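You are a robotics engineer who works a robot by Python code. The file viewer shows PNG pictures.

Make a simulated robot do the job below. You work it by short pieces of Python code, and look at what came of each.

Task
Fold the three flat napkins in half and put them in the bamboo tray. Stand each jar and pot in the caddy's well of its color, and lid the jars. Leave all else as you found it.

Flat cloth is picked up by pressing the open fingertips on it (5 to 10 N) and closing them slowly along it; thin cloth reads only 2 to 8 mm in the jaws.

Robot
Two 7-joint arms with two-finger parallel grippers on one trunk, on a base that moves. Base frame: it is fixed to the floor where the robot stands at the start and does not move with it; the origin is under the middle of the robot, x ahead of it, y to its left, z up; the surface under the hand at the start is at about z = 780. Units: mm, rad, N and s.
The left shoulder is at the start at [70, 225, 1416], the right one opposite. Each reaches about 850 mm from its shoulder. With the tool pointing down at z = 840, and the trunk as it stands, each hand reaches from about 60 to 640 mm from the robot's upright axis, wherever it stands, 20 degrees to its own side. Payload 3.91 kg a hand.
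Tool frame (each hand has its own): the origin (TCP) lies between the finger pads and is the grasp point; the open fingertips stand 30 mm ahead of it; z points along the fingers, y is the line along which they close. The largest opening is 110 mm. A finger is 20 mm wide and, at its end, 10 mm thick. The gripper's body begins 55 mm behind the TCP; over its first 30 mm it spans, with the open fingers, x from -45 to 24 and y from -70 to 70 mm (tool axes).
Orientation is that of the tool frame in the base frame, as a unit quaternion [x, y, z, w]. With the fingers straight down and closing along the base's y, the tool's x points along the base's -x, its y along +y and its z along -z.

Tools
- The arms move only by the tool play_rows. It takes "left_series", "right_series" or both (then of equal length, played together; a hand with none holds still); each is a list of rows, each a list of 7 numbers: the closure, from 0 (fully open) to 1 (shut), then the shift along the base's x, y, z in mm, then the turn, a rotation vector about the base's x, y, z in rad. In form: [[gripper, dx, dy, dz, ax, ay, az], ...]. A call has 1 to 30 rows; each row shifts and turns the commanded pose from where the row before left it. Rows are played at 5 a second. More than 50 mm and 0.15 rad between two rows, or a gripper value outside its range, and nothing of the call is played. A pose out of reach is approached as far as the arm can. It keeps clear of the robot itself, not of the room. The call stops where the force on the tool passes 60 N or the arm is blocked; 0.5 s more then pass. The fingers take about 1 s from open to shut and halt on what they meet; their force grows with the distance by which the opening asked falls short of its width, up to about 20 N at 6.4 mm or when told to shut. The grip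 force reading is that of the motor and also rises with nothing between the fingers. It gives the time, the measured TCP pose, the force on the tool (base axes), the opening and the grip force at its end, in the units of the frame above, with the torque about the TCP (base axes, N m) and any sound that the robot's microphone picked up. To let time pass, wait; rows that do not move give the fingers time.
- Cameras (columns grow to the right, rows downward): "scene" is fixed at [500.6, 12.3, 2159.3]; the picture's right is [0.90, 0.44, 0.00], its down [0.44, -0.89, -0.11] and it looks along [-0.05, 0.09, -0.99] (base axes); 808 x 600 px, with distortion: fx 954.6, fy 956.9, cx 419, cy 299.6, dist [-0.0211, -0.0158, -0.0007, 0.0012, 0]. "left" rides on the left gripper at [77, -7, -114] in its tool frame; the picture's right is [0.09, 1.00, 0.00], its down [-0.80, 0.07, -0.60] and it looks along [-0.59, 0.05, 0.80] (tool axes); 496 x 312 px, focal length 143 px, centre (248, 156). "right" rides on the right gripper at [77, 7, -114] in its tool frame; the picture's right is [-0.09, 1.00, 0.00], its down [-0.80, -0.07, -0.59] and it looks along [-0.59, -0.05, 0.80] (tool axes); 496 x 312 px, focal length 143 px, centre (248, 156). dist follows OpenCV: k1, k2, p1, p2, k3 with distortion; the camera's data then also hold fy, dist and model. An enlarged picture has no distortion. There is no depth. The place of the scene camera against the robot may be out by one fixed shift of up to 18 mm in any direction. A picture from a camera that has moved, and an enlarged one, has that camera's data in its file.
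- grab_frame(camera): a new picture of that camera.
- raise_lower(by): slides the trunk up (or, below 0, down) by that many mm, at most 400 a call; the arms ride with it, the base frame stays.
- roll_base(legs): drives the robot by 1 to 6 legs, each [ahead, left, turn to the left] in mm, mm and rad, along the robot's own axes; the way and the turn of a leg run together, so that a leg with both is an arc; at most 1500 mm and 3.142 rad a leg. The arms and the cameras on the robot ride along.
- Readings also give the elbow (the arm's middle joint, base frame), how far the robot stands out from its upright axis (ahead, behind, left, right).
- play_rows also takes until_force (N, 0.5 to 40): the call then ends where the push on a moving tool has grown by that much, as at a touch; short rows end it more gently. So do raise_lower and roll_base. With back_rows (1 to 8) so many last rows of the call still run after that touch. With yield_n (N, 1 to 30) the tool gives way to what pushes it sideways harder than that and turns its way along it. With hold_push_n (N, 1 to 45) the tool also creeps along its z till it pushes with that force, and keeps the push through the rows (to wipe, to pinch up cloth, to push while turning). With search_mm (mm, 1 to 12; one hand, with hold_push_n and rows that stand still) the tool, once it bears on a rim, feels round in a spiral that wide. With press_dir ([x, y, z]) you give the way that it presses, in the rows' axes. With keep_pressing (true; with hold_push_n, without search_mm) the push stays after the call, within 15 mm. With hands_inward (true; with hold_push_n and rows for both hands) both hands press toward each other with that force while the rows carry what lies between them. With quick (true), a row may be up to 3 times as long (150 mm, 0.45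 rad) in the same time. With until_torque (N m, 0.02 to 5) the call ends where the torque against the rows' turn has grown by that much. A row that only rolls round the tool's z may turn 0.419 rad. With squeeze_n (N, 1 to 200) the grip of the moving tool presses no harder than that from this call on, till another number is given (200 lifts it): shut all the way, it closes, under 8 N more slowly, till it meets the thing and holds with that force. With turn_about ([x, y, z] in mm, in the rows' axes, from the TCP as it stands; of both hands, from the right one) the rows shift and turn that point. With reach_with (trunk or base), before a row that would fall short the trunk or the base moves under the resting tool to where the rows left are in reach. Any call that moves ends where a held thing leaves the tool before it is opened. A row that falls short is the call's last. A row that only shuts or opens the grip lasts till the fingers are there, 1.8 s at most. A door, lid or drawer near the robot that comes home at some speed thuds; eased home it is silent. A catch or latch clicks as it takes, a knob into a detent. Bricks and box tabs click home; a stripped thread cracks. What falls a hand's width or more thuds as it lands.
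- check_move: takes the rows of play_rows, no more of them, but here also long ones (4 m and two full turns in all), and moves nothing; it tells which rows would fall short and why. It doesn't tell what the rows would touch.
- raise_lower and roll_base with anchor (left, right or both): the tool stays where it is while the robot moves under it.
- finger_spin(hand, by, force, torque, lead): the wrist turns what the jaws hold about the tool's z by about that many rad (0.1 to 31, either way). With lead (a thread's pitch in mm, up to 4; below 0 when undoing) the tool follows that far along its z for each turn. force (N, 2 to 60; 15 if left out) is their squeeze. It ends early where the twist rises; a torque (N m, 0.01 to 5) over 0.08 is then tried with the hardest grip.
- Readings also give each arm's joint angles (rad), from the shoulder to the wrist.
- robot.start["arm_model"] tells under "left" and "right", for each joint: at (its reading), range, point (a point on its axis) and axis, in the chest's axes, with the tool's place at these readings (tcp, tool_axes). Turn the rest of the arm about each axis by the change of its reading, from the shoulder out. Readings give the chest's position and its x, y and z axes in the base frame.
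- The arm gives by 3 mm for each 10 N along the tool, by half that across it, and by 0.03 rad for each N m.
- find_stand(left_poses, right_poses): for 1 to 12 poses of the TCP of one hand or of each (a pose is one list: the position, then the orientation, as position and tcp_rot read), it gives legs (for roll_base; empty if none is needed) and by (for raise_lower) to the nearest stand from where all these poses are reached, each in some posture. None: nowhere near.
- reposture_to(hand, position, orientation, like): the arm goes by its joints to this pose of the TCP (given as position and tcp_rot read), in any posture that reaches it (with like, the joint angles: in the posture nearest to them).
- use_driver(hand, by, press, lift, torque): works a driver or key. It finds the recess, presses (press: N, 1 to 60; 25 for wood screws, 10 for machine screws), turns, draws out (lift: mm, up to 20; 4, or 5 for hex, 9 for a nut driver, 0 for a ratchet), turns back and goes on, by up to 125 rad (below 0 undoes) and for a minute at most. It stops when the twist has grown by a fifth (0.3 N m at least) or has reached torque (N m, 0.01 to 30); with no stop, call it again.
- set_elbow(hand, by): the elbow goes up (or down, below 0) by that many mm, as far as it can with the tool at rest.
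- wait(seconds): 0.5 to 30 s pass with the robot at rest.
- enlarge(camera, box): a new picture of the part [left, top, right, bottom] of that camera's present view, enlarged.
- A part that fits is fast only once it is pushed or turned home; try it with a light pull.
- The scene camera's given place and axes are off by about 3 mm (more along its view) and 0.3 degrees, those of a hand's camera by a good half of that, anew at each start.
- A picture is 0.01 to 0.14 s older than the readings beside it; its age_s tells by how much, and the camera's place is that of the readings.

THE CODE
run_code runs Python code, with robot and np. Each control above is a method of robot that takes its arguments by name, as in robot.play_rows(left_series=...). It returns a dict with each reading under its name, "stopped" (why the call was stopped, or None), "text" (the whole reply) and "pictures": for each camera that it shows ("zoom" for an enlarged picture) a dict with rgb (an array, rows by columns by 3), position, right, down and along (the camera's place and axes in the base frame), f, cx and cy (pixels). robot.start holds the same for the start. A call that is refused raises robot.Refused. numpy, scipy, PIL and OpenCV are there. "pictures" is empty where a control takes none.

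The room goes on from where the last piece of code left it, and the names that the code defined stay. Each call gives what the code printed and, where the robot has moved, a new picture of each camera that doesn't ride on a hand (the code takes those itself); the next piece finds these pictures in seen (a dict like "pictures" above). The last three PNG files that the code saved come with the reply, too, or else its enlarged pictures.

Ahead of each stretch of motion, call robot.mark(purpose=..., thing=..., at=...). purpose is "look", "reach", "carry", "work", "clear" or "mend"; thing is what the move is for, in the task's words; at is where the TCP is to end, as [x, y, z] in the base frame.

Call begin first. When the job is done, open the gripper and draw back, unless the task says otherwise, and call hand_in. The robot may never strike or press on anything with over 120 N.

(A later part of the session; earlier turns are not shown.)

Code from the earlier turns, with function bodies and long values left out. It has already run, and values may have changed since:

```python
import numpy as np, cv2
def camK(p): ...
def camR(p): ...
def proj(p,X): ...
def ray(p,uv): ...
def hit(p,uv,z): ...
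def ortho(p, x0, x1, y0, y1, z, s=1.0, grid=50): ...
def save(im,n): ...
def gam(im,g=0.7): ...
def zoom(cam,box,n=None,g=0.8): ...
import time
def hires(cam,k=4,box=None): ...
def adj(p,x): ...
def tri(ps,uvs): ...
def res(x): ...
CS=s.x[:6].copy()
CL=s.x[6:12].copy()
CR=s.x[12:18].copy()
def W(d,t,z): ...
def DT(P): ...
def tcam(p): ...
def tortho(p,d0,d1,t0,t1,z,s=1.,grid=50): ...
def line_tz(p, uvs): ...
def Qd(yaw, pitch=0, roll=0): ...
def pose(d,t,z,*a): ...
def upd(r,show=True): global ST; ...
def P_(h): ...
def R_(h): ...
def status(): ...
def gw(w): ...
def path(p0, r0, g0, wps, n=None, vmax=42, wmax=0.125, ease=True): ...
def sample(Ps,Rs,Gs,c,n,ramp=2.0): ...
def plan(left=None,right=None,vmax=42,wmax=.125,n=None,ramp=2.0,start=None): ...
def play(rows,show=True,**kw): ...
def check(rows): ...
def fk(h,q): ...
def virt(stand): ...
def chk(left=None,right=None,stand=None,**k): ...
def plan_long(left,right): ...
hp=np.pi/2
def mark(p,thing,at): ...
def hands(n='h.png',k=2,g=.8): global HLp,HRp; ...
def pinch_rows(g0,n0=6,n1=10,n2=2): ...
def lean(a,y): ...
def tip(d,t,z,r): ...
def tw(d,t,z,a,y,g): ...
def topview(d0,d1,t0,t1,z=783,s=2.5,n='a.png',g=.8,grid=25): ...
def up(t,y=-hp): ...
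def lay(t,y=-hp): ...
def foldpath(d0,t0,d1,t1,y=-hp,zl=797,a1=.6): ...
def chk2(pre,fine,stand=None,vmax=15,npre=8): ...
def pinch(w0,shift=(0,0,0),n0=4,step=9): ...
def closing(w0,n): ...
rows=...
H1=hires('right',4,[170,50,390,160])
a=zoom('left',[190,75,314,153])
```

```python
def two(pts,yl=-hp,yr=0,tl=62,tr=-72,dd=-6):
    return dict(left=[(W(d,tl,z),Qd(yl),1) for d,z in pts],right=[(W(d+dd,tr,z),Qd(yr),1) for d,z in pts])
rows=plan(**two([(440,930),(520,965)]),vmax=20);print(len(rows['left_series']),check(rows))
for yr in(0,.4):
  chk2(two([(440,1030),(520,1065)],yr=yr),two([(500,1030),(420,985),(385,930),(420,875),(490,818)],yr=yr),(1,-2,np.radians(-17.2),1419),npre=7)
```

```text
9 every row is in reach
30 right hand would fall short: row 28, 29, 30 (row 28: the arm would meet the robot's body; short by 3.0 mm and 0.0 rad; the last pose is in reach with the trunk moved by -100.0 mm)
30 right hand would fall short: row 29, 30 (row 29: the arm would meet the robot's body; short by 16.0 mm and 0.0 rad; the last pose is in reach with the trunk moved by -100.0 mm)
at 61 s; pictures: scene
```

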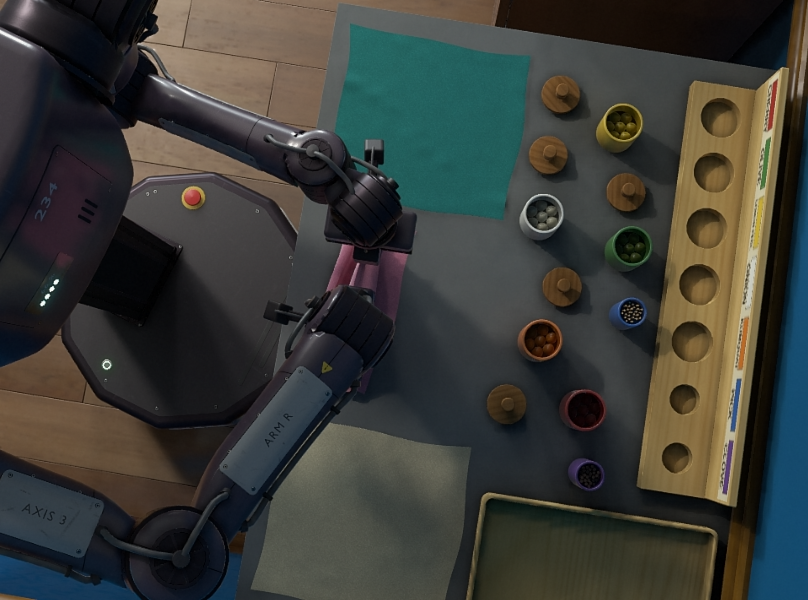

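```python
rows=plan(**two([(440,950),(520,1060)]),vmax=20);print(len(rows['left_series']),check(rows))
chk2(two([(440,950),(520,1060)]),two([(500,1030),(420,985),(385,930),(420,875),(490,818)]),None,npre=8)
```

```text
13 left hand would fall short: row 6, 7, 8, 9, 10, 11, 12, 13 (row 6: joint 6 at its end (1 is at the shoulder); short by 6.0 mm and 0.0 rad; another posture of the arm reaches the last pose; with reach_with the robot looks for a place from which the rows are in reach)
30 left hand would fall short: row 4, 5, 6, 7, 8 (row 4: joint 6 at its end (1 is at the shoulder); short by 15.0 mm and 0.0 rad; another posture of the arm reaches the last pose)
at 61 s; pictures: scene
```

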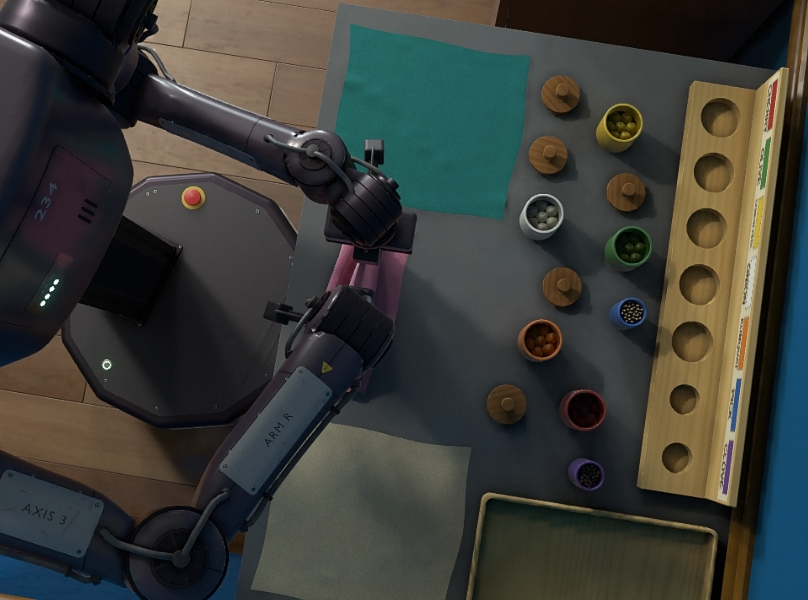

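```python
def two(pts,tl=62,tr=-72,dd=-6):
    return dict(left=[tw(d,tl,z,a,-hp,1) for d,z,a in pts],right=[tw(d+dd,tr,z,a*.6,0,1) for d,z,a in pts])
upp=two([(455,925,.25),(535,1035,.6)])
rows=plan(**upp,vmax=20);t=check(rows);print(len(rows['left_series']),t)
chk2(upp,two([(515,1005,.55),(430,955,.4),(395,900,.25),(425,845,.1),(490,788,0)]),None,npre=8)
if 'every row' in t:
    mark('mend','pink napkin',upp['right'][-1][0])
    r=play(rows);time.sleep(1.5);hands()
```

```text
13 every row is in reach
30 every row is in reach
t 64.1 stopped None base dt [ 1. -2.] head -17.2 chest z 1318.2
  left [ 518.    62.8 1060.3] yaw -89.9 z [ 0.557  0.003 -0.83 ] w 1.8 g 5.3 F [-0.9 -4.1 -0.7] elb [ 171.  242. 1024.] q [ 0.01  0.2  -0.11  2.26 -0.41 -1.72 -0.71]
  right [ 518.   -72.5 1062.3] yaw 0.1 z [ 0.349  0.006 -0.937] w 5.3 g 3.3 F [3.4 3.3 0.7] elb [ 287. -325. 1335.] q [ 1.63  0.07 -1.66  1.46 -1.33 -0.25  2.65]
at 66 s; pictures: scene, h.png
```

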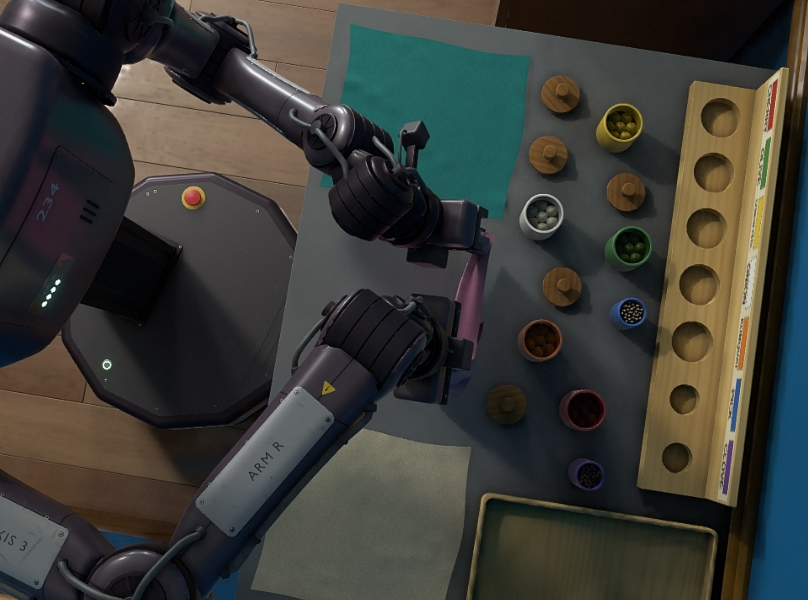

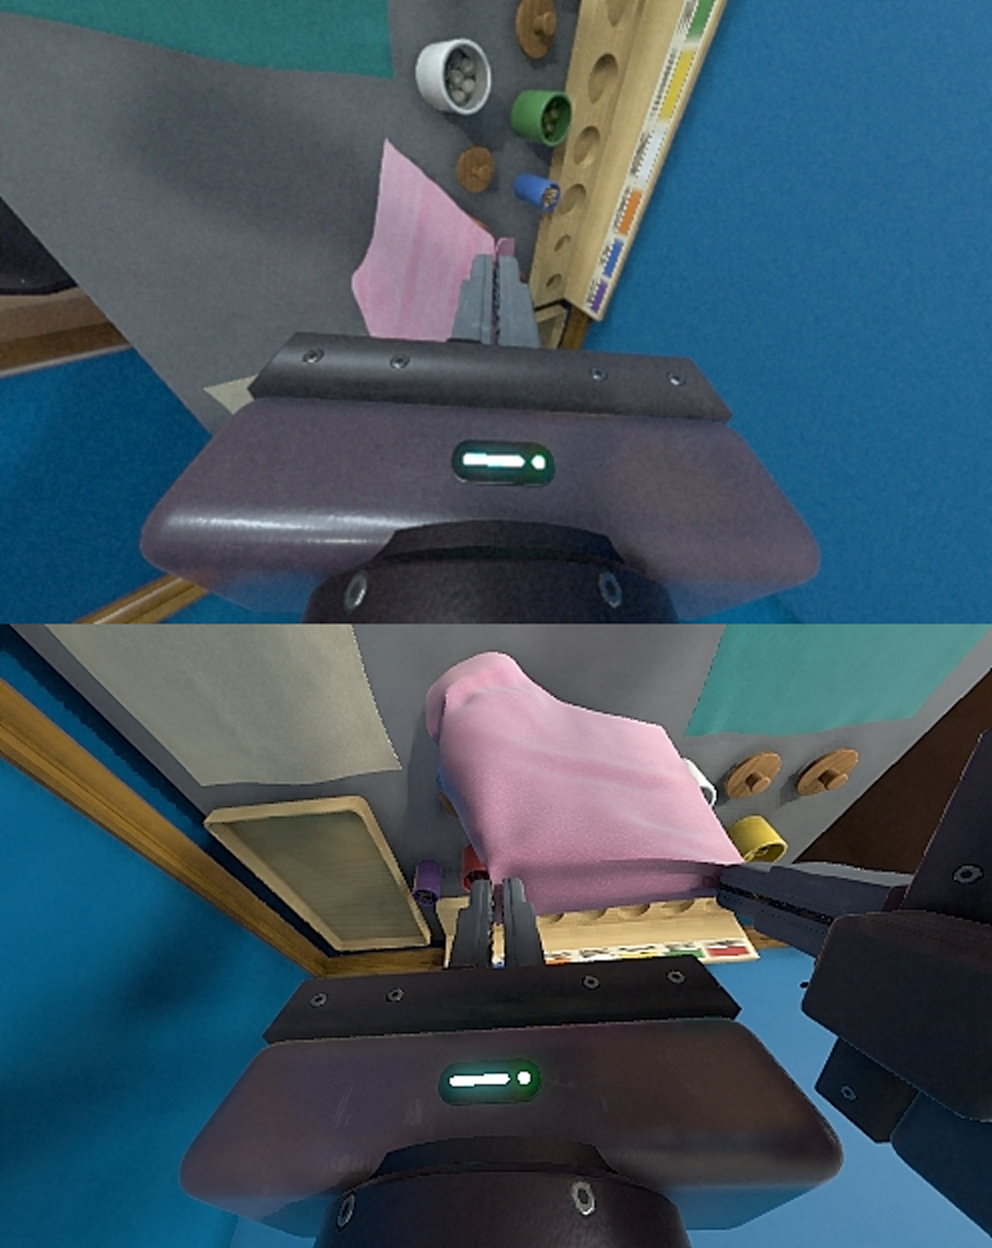

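```python
H1=hires('right',4,[190,5,390,150]);save(gam(cv2.resize(H1['rgb'],None,fx=1.6,fy=1.6,interpolation=cv2.INTER_CUBIC),1.3),'a.png')
a=zoom('left',[150,60,300,175]);save(gam(cv2.resize(a['rgb'],None,fx=2,fy=2,interpolation=cv2.INTER_CUBIC),1.2),'b.png')
z=zoom('scene',[410,280,545,420],'c.png',.7)
```

```text
at 68 s; pictures: a.png, b.png, c.png
```

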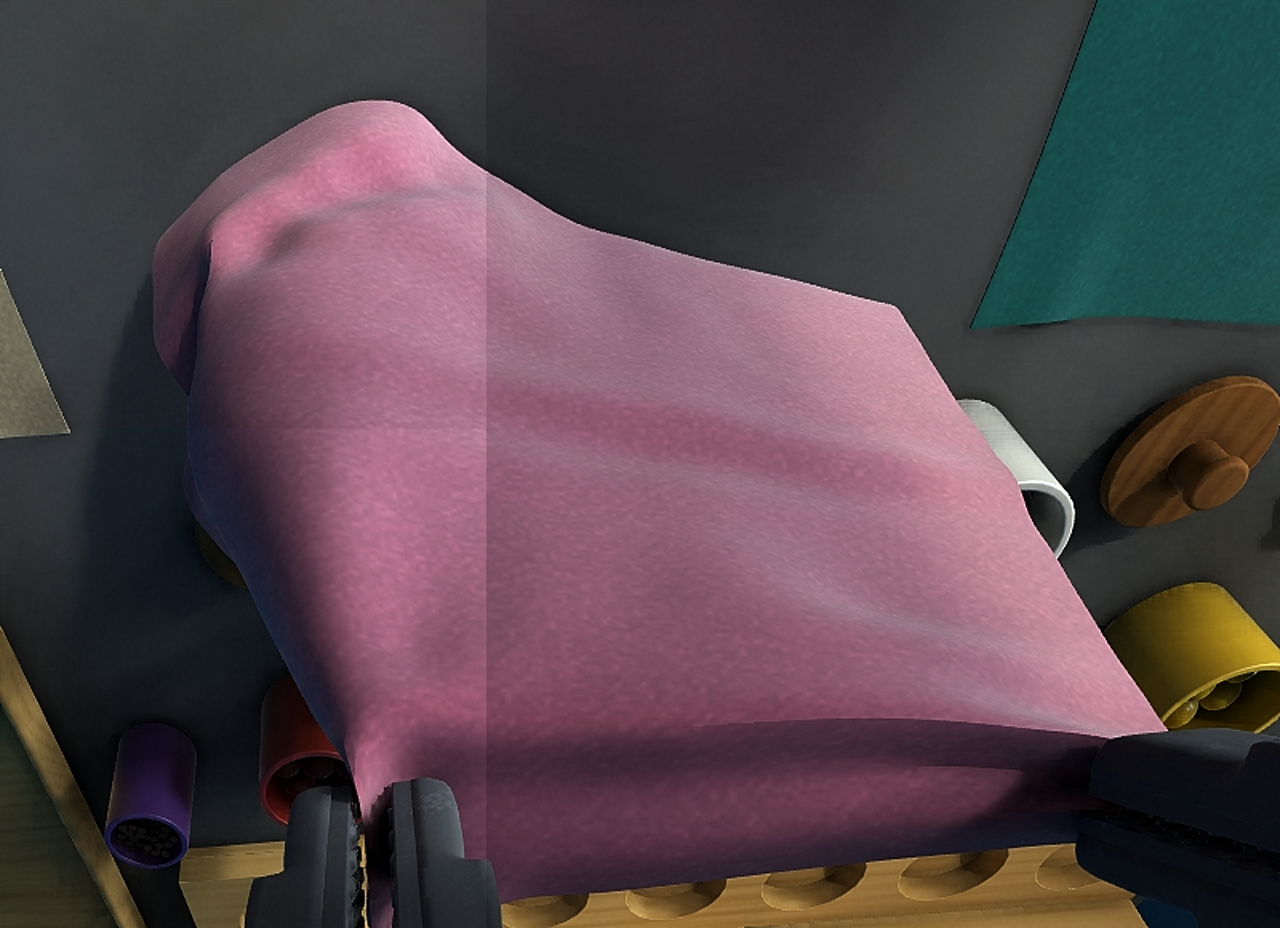

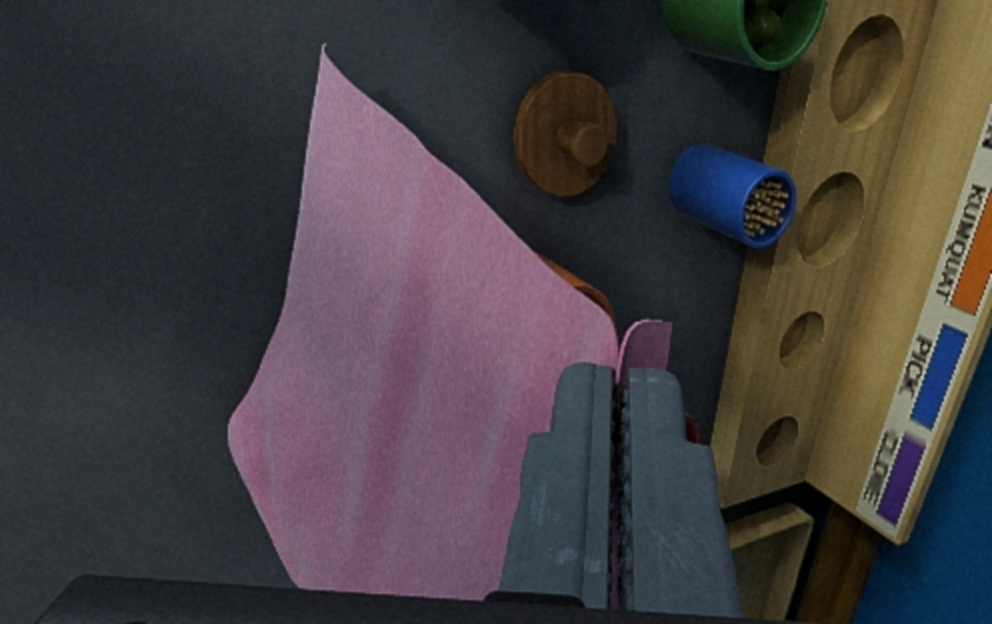

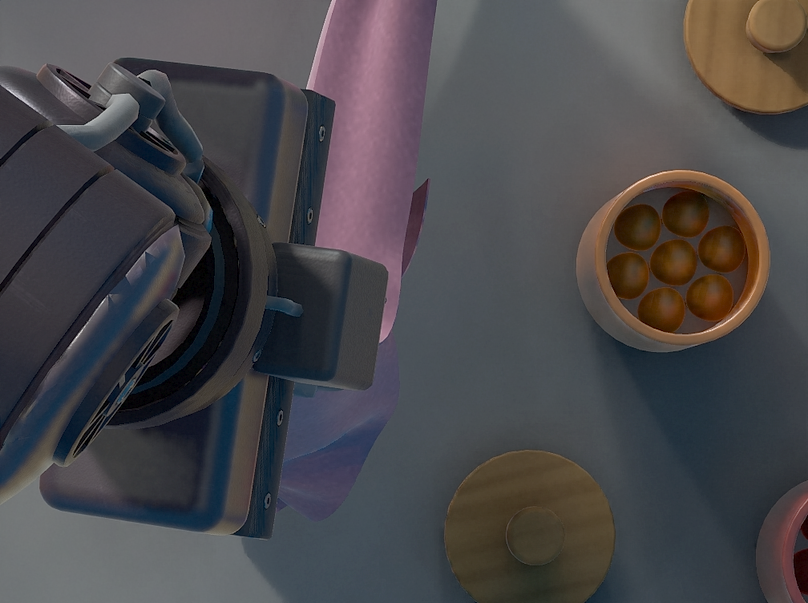

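```python
H1a=adj(H1,CR);aa=adj(a,CL)
print('bulge',DT(tri([H1a,aa],[np.array((375,100))/1.6,np.array((228,430))/2])).round(0))
print('LL corner',DT(tri([H1a,aa],[np.array((895,305))/1.6,np.array((324,44))/2])).round(0))
zs=adj(z,CS)
for zz in(781,820,860): print(zz,DT(hit(zs,[(428,180),(325,520),(280,510),(398,400)],zz)).round(0).tolist(), DT(hit(H1a,np.array([(153,250),(165,365),(185,490),(580,225)])/1.6,zz)).round(0).tolist())
```

```text
bulge [489. -60. 790.]
LL corner [548. 102. 811.]
781 [[565.0, -3.0, 781.0], [548.0, -119.0, 781.0], [533.0, -118.0, 781.0], [566.0, -77.0, 781.0]] [[523.0, -135.0, 781.0], [557.0, -140.0, 781.0], [602.0, -144.0, 781.0], [529.0, 4.0, 781.0]]
820 [[563.0, -6.0, 820.0], [547.0, -120.0, 820.0], [532.0, -119.0, 820.0], [564.0, -78.0, 820.0]] [[510.0, -128.0, 820.0], [541.0, -132.0, 820.0], [581.0, -136.0, 820.0], [516.0, -3.0, 820.0]]
860 [[561.0, -10.0, 860.0], [545.0, -120.0, 860.0], [531.0, -119.0, 860.0], [562.0, -79.0, 860.0]] [[497.0, -120.0, 860.0], [524.0, -124.0, 860.0], [559.0, -127.0, 860.0], [502.0, -11.0, 860.0]]
at 68 s; pictures: none, as the robot has not moved
```

```python
upp=two([(540,1100,.75)])
rows=plan(**upp,vmax=20);t=check(rows);print(len(rows['left_series']),t)
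if 'every row' in t:
    mark('mend','pink napkin',upp['right'][-1][0])
    r=play(rows);time.sleep(2)
    H1=hires('right',4,[190,0,390,150]);save(gam(cv2.resize(H1['rgb'],None,fx=1.4,fy=1.4,interpolation=cv2.INTER_CUBIC),1.3),'a.png')
    a=zoom('left',[130,60,300,175]);save(gam(cv2.resize(a['rgb'],None,fx=2,fy=2,interpolation=cv2.INTER_CUBIC),1.2),'b.png')
    z=zoom('scene',[410,280,545,420],'c.png',.7)
```

```text
5 every row is in reach
t 69.6 stopped None base dt [ 1. -2.] head -17.2 chest z 1319.7
  left [ 519.8   62.2 1121.4] yaw -90.1 z [ 0.682 -0.003 -0.731] w 1.8 g 5.6 F [-0.7 -2.  -1.8] elb [ 195.  256. 1032.] q [ 0.08  0.27 -0.14  2.37 -0.42 -1.74 -0.65]
  right [ 521.7  -72.5 1126.9] yaw 0.0 z [ 0.439 -0.001 -0.898] w 5.1 g 2.5 F [ 1.   3.3 -0.9] elb [ 277. -328. 1396.] q [ 1.84  0.09 -1.71  1.57 -1.29 -0.16  2.76]
at 70 s; pictures: scene, a.png, b.png, c.png
```

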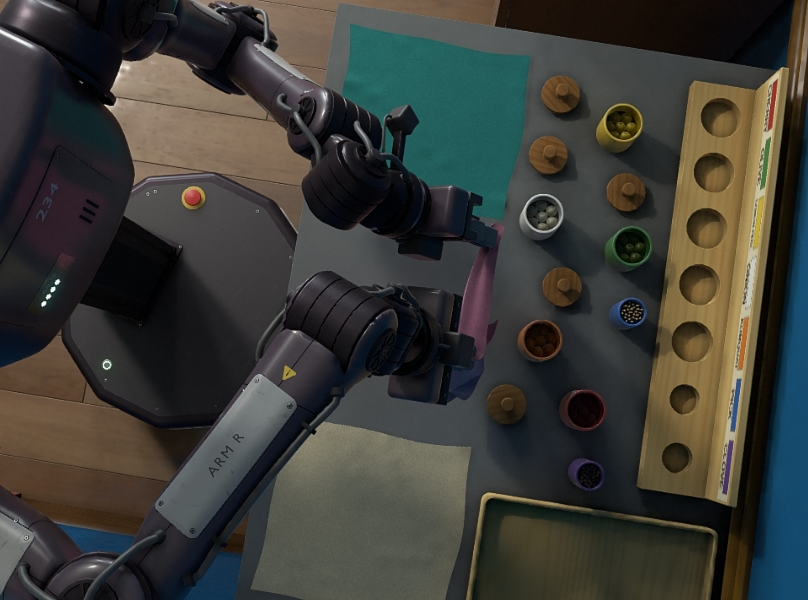

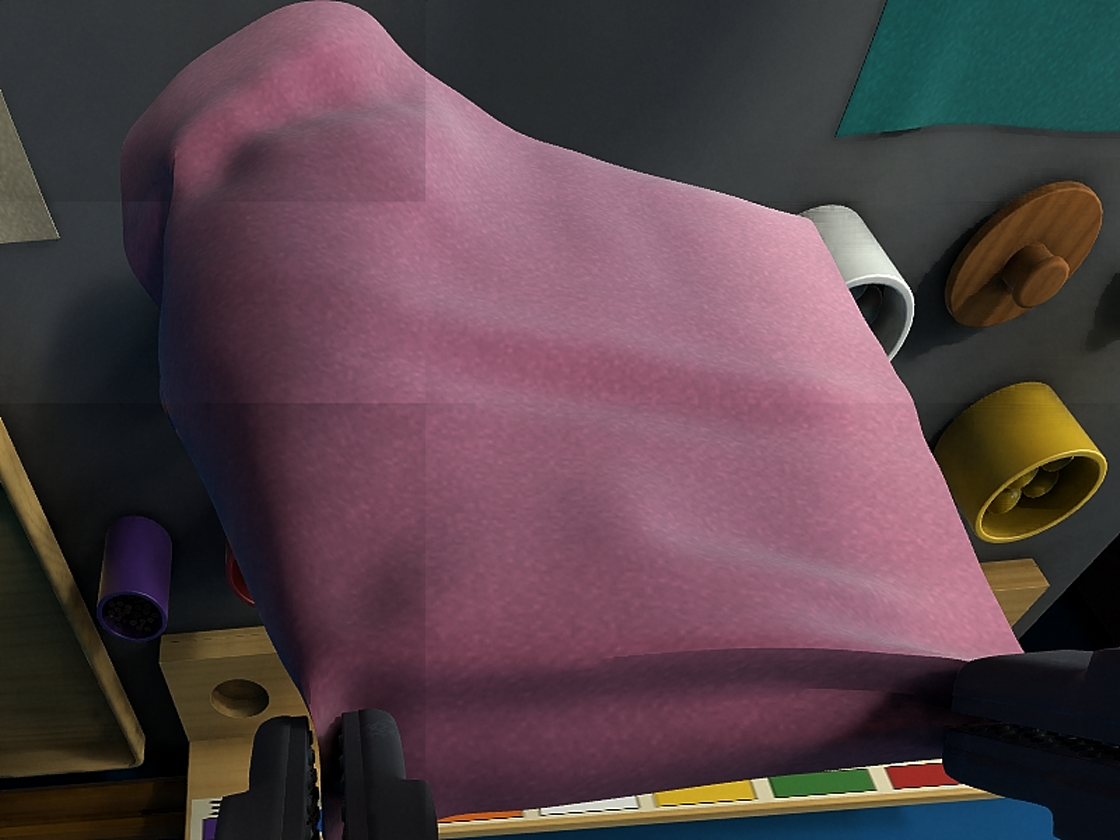

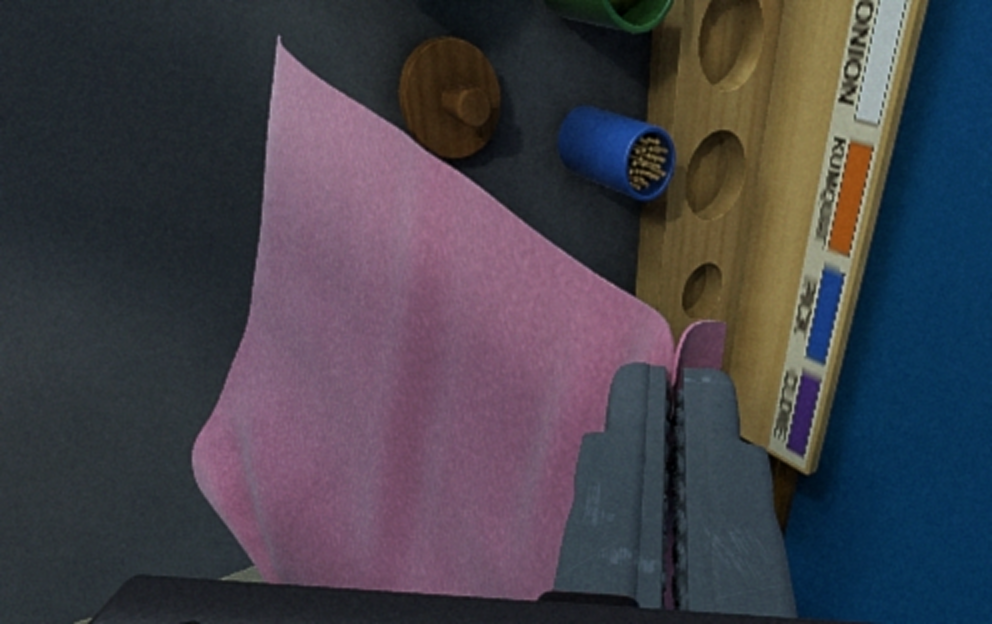

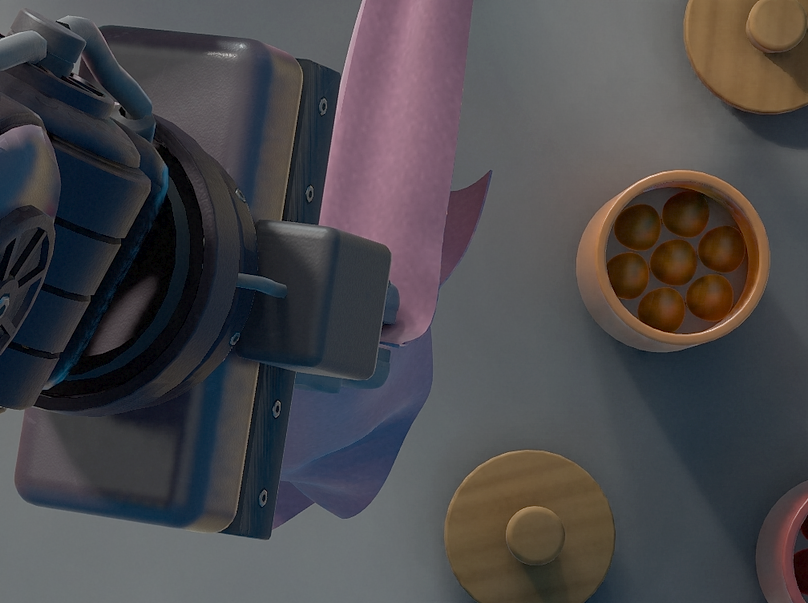

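```python
for dend,a in((310,.2),(310,0),(335,.1)):
    fl=two([(555,1045,.65),(525,1018,.58),(440,945,.42),(365,860,.28),(dend,795,a)])
    rows=plan(**fl,vmax=18);t=check(rows);print(len(rows['left_series']),t)
```

```text
24 every row is in reach
24 every row is in reach
23 every row is in reach
at 70 s; pictures: scene
```

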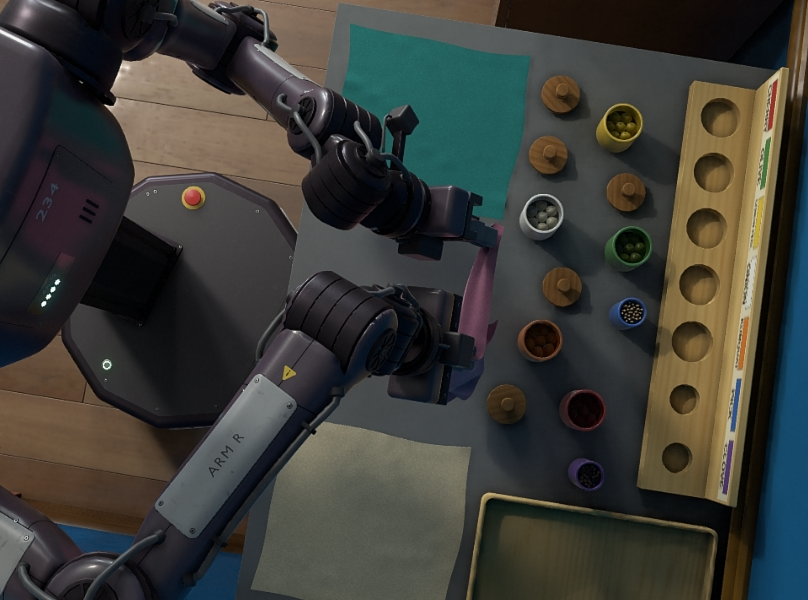

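```python
fl=two([(555,1045,.65),(525,1018,.58),(440,945,.42),(365,860,.28),(312,796,.1)])
rows=plan(**fl,vmax=18)
mark('mend','pink napkin',fl['right'][-1][0])
r=play(rows);hands()
p=topview(280,620,-190,150,s=2.6)
```

```text
t 75.2 stopped None base dt [ 1. -2.] head -17.2 chest z 1318.2
  left [308.5  60.9 826.8] yaw -90.1 z [ 0.099  0.001 -0.995] w 1.8 g 5.4 F [-0.1 -4.4  2.1] elb [  47.  320. 1059.] q [-0.5   0.34 -0.33  2.1  -0.41 -1.43 -0.41]
  right [303.3 -72.6 827. ] yaw -0.1 z [ 0.055  0.002 -0.998] w 2.1 g 19.7 F [2.1 3.8 0.8] elb [ 258. -339. 1202.] q [ 1.2   0.14 -1.98  1.68 -1.12 -0.47  2.79]
at 75 s; pictures: scene, h.png, a.png
```

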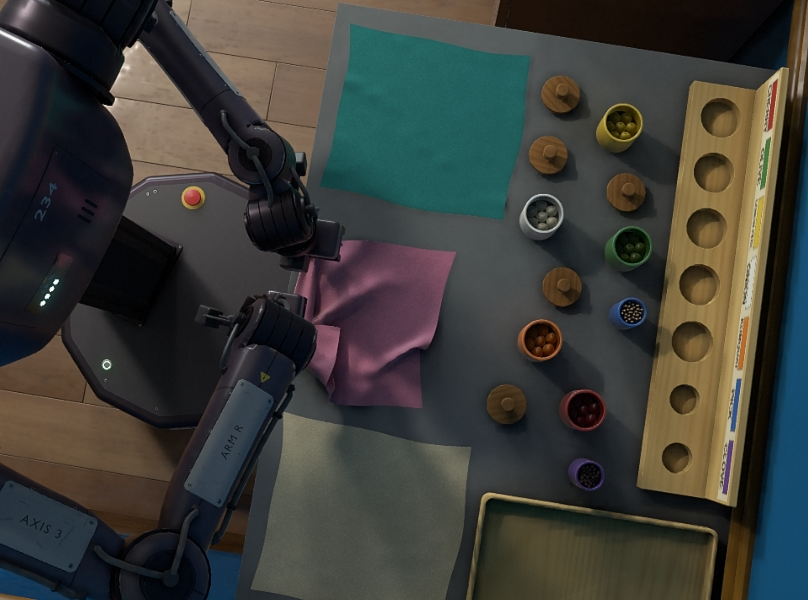

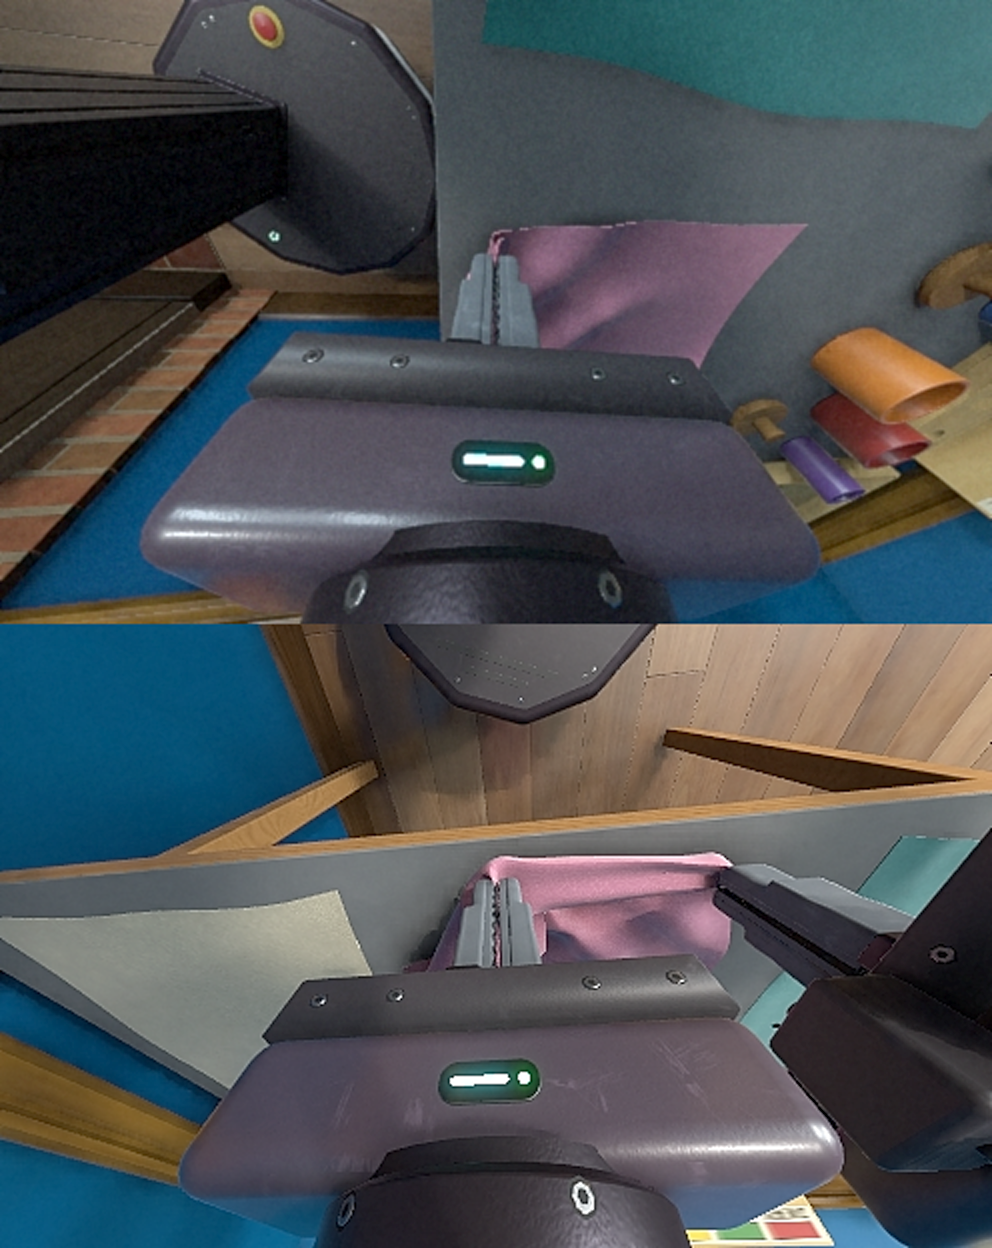

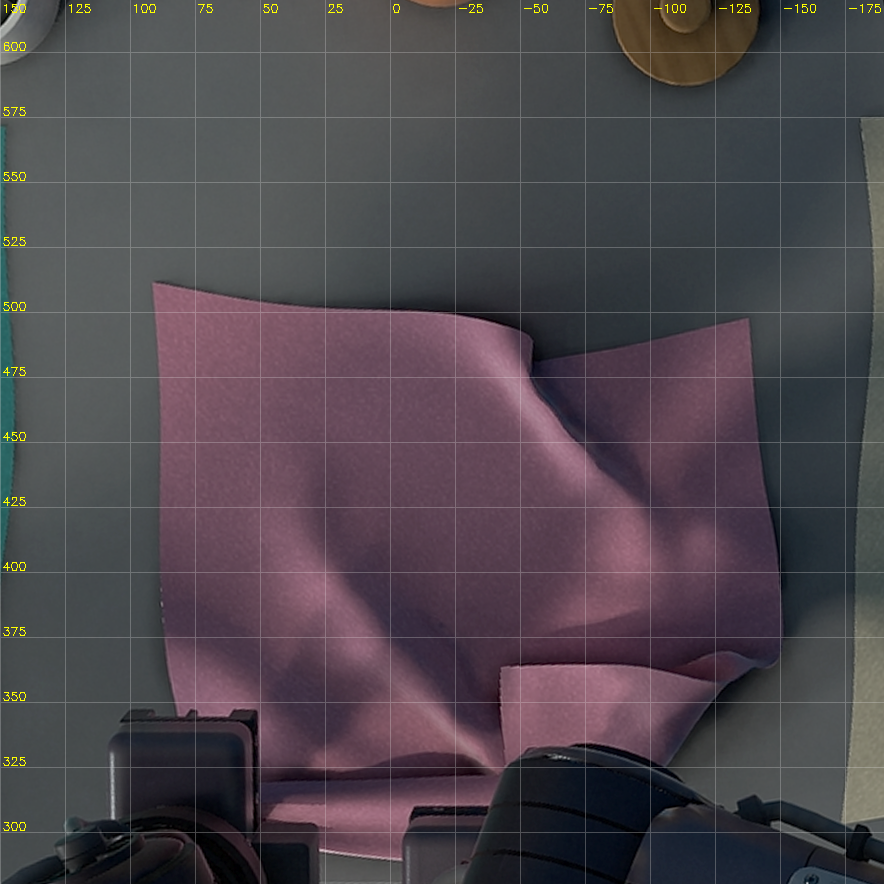

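```python
for y0,y1 in((0,-hp),(hp,0),(hp/2,-hp/2),(hp/2,0)):
    print(np.degrees([y0,y1]))
    chk2(dict(left=[(P_('left'),R_('left'),1)],right=[(W(315,-75,865),Qd(y0/2),.7),(W(340,-72,815),Qd(y0),.7)]),dict(left=[(W(335,62,880),Qd(-hp),1),(W(400,65,900),Qd(-hp),1),(W(475,68,820),Qd(-hp),1)],right=[(W(345,-95,880),Qd(y0*.6+y1*.4),1),(W(400,-125,900),Qd(y1),1),(W(470,-125,820),Qd(y1),1)]),None,npre=12)
```

```text
[  0. -90.]
30 right hand would fall short: row 17, 18, 19, 20, 21, 22, 23, 24, 25, 26, 27 (row 17: joint 5, 7 at its end (1 is at the shoulder); short by 10.0 mm and 0.105 rad; another posture of the arm reaches the last pose)
[90.  0.]
30 every row is in reach
[ 45. -45.]
30 right hand would fall short: row 25, 26, 27 (row 25: joint 5, 7 at its end (1 is at the shoulder); short by 6.0 mm and 0.087 rad; another posture of the arm reaches the last pose)
[45.  0.]
30 every row is in reach
at 75 s; pictures: scene
```

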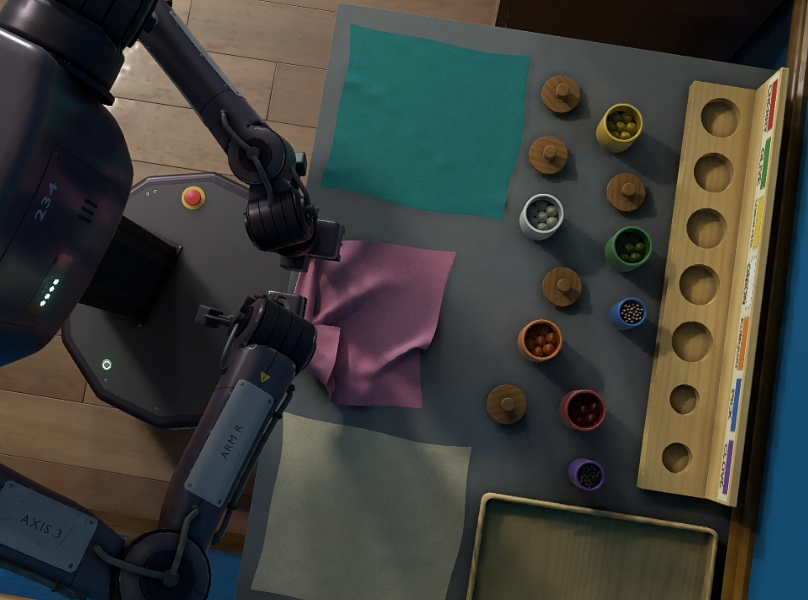

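```python
rows=plan(right=[(W(305,-73,835),Qd(0),gw(26)),(W(315,-73,865),Qd(.35),gw(30)),(W(338,-70,855),Qd(hp),gw(30))],vmax=20)
rows['right_series']=[[gw(26),0,0,0,0,0,0]]+[[gw(30)]+r_[1:] for r_ in rows['right_series']]
print(len(rows['right_series']),check(rows))
mark('mend','pink napkin',W(338,-70,855))
r=play(rows);hands()
H1=adj(hires('right',4,[170,40,330,175]),CR);save(gam(cv2.resize(H1['rgb'],None,fx=1.4,fy=1.4,interpolation=cv2.INTER_CUBIC),1.0),'a.png')
H2=adj(hires('left',4,[190,95,330,175]),CL);save(gam(cv2.resize(H2['rgb'],None,fx=1.4,fy=1.4,interpolation=cv2.INTER_CUBIC),1.0),'b.png')
```

```text
16 every row is in reach
t 80.2 stopped None base dt [ 1. -2.] head -17.2 chest z 1318.3
  left [308.9  63.1 826.3] yaw -90.1 z [ 0.098  0.008 -0.995] w 1.8 g 5.6 F [0.4 0.8 1.8] elb [  49.  321. 1059.] q [-0.49  0.35 -0.33  2.1  -0.41 -1.44 -0.4 ]
  right [338.7 -71.3 853.8] yaw 89.7 z [ 0.01   0.003 -1.   ] w 29.9 g 0.1 F [ 0.3 -1.4  2.7] elb [ 289. -309. 1274.] q [ 1.46  0.   -2.15  1.64 -1.   -0.16  1.33]
at 80 s; pictures: scene, h.png, a.png, b.png
```

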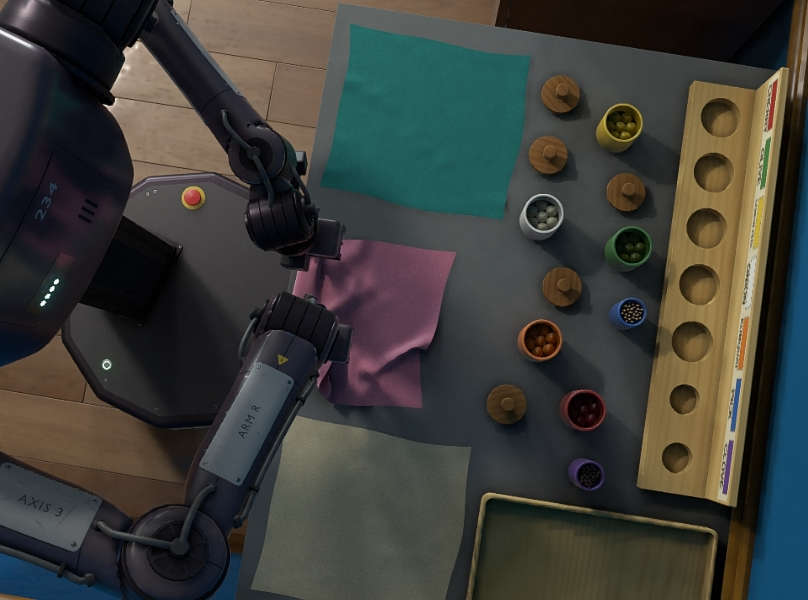

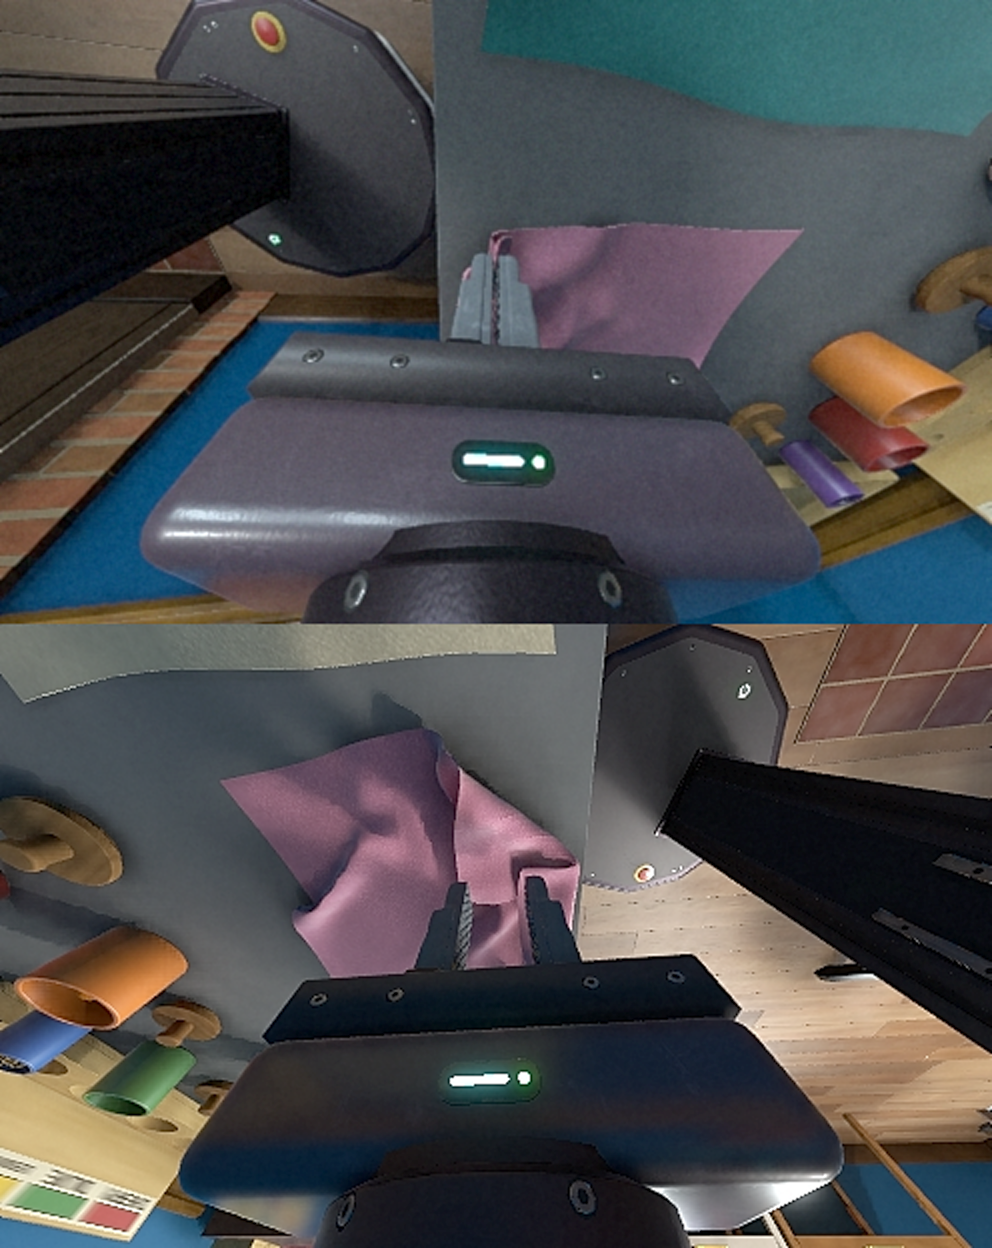

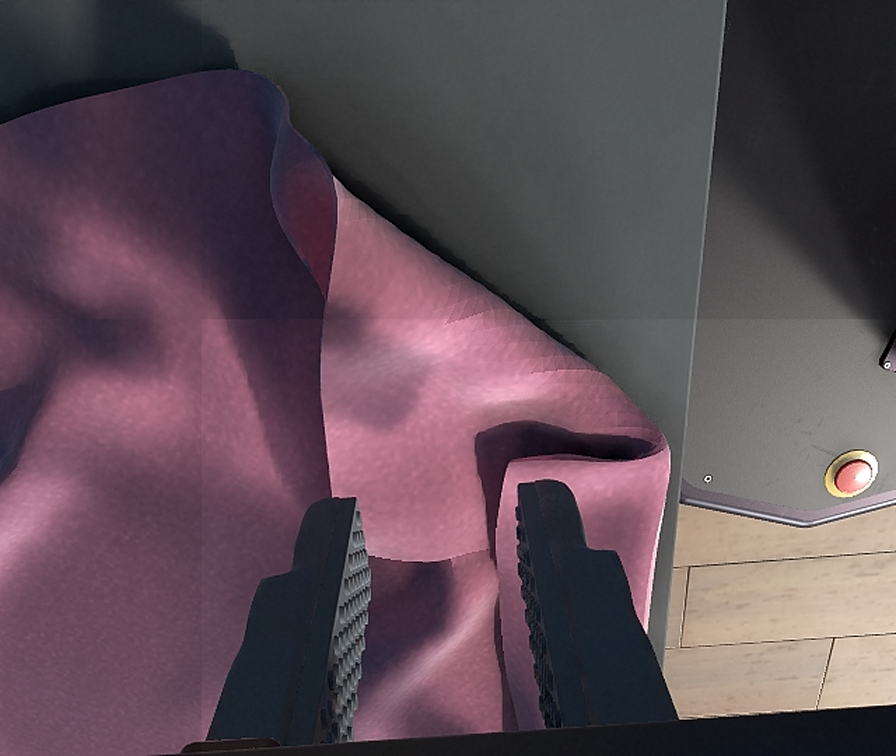

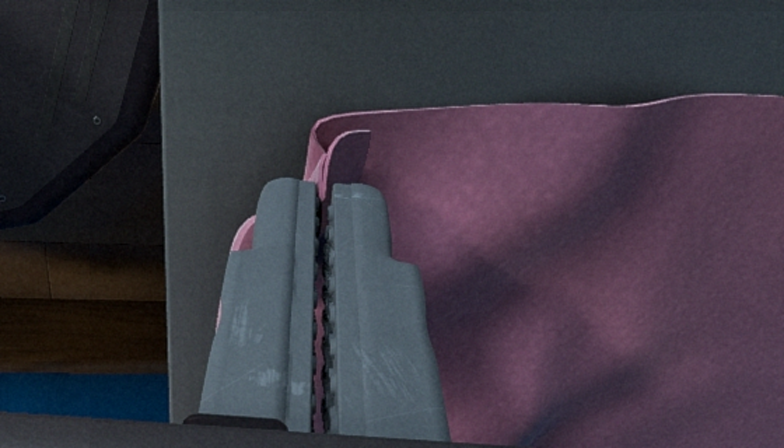

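```python
im=[gam(tortho(H1,280,420,-165,-15,zz,3.5,10),.8) for zz in(785,795,805)]
sc=gam(tortho(p,280,420,-165,-15,795,3.5,10),.8)
save(np.vstack([np.hstack(im[:2]),np.hstack([im[2],sc])]),'a.png')
```

```text
at 80 s; pictures: a.png
```

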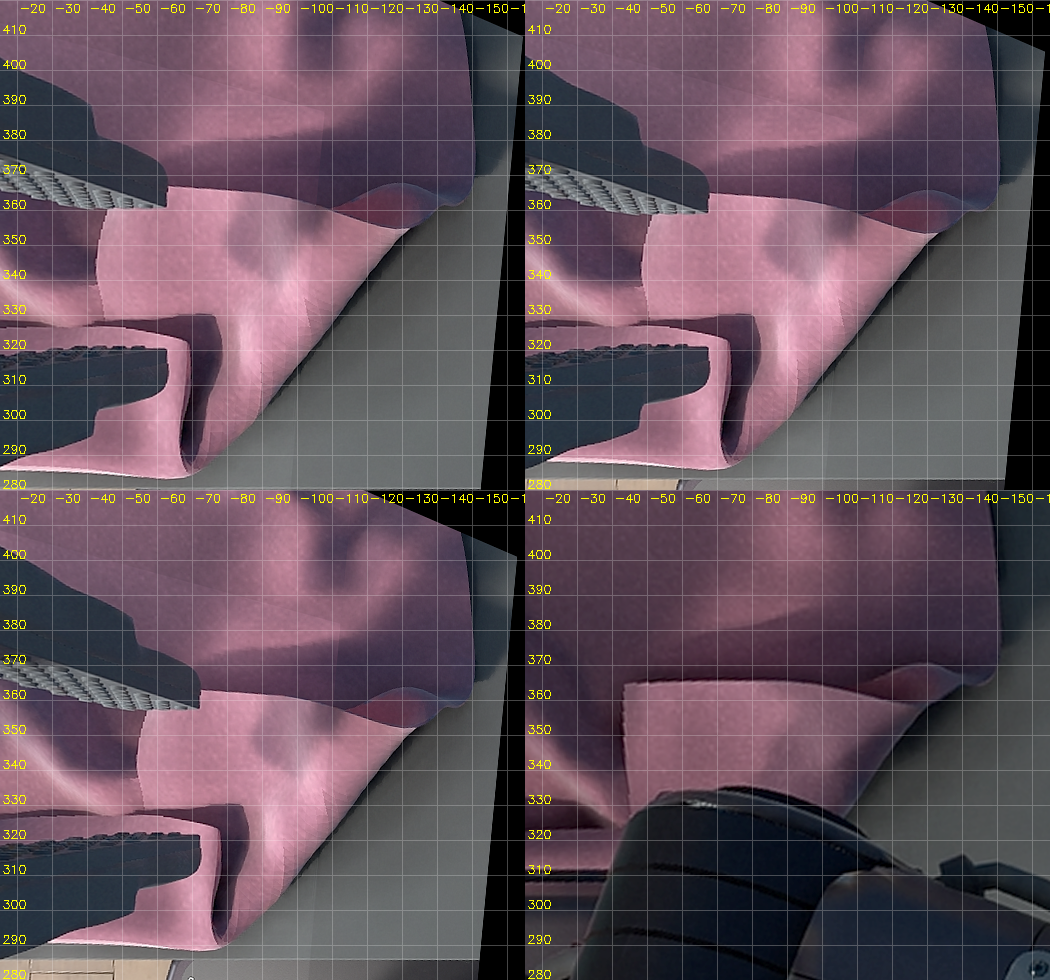

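```python
rows=plan(right=[(W(355,-66,835),Qd(hp),gw(30)),(W(355,-66,817),Qd(hp),None)],vmax=14);print(check(rows))
mark('mend','pink napkin',W(355,-66,812))
r=play(rows)
r=play({'right_series':pinch(30,(0,0,-2),n0=3)+closing(30,2)},hold_push_n=5)
H1=adj(hires('right',4,[186,75,310,153]),CR);save(gam(cv2.resize(H1['rgb'],None,fx=2,fy=2,interpolation=cv2.INTER_CUBIC),1.0),'a.png')
```

```text
every row is in reach
t 81.6 stopped None base dt [ 1. -2.] head -17.2 chest z 1318.0
  left [308.9  63.2 826.4] yaw -90.1 z [ 0.098  0.008 -0.995] w 1.8 g 5.6 F [0.4 1.  1.5] elb [  49.  321. 1059.] q [-0.5   0.35 -0.33  2.1  -0.41 -1.44 -0.4 ]
  right [355.1 -65.8 817.6] yaw 90.1 z [ 0.  0. -1.] w 29.9 g 0.0 F [ 1.9 -1.1  1.9] elb [ 289. -287. 1253.] q [ 1.39 -0.06 -2.2   1.47 -0.94 -0.12  1.25]
t 84.7 stopped None base dt [ 1. -2.] head -17.2 chest z 1318.0
  left [308.9  63.3 826.3] yaw -90.1 z [ 0.098  0.008 -0.995] w 1.8 g 5.4 F [0.3 1.1 1.6] elb [  49.  321. 1059.] q [-0.5   0.35 -0.33  2.1  -0.41 -1.44 -0.4 ]
  right [356.  -65.8 812.9] yaw 90.0 z [ 0.001 -0.002 -1.   ] w 3.0 g 19.3 F [ 2.1 -1.4  6.4] elb [ 289. -286. 1249.] q [ 1.38 -0.07 -2.21  1.45 -0.93 -0.12  1.24]
at 85 s; pictures: scene, a.png
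```

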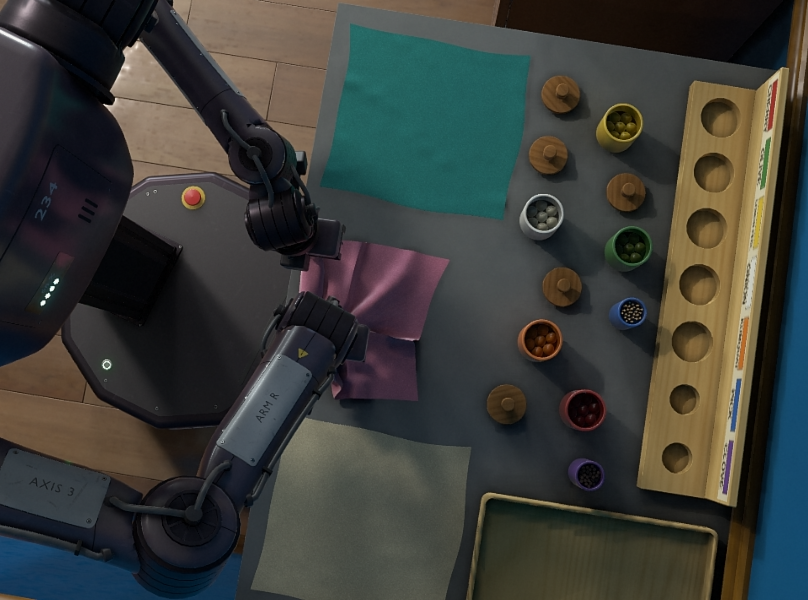

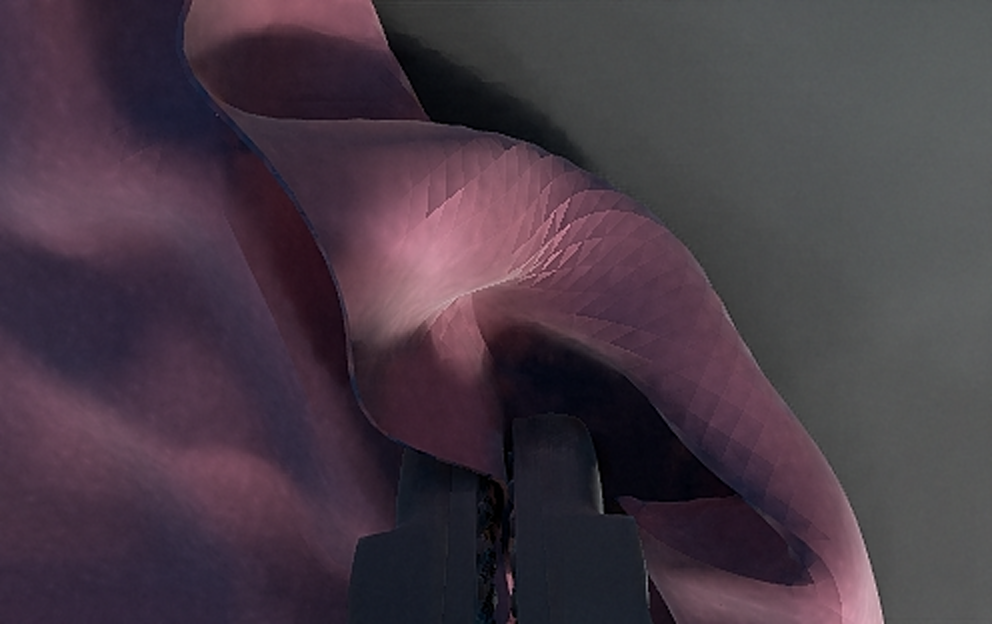

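```python
rows=plan(right=[(W(354,-68,845),Qd(hp-.1),1)],vmax=12);r=play(rows)
H1=adj(hires('right',3,[130,40,330,175]),CR);save(gam(cv2.resize(H1['rgb'],None,fx=1.8,fy=1.8,interpolation=cv2.INTER_CUBIC),.8),'a.png')
p=topview(280,560,-190,150,s=2.6,n='b.png')
```

```text
t 86.1 stopped None base dt [ 1. -2.] head -17.2 chest z 1317.9
  left [309.   63.3 826. ] yaw -90.1 z [ 0.098  0.008 -0.995] w 1.8 g 5.4 F [0.4 1.  1.3] elb [  48.  321. 1059.] q [-0.5   0.35 -0.33  2.1  -0.41 -1.44 -0.4 ]
  right [353.1 -69.  842.4] yaw 84.3 z [-0.002  0.003 -1.   ] w 1.8 g 20.7 F [ 0.8 -0.6 -2.3] elb [ 289. -302. 1263.] q [ 1.42 -0.01 -2.14  1.54 -1.   -0.13  1.36]
at 86 s; pictures: scene, a.png, b.png
```

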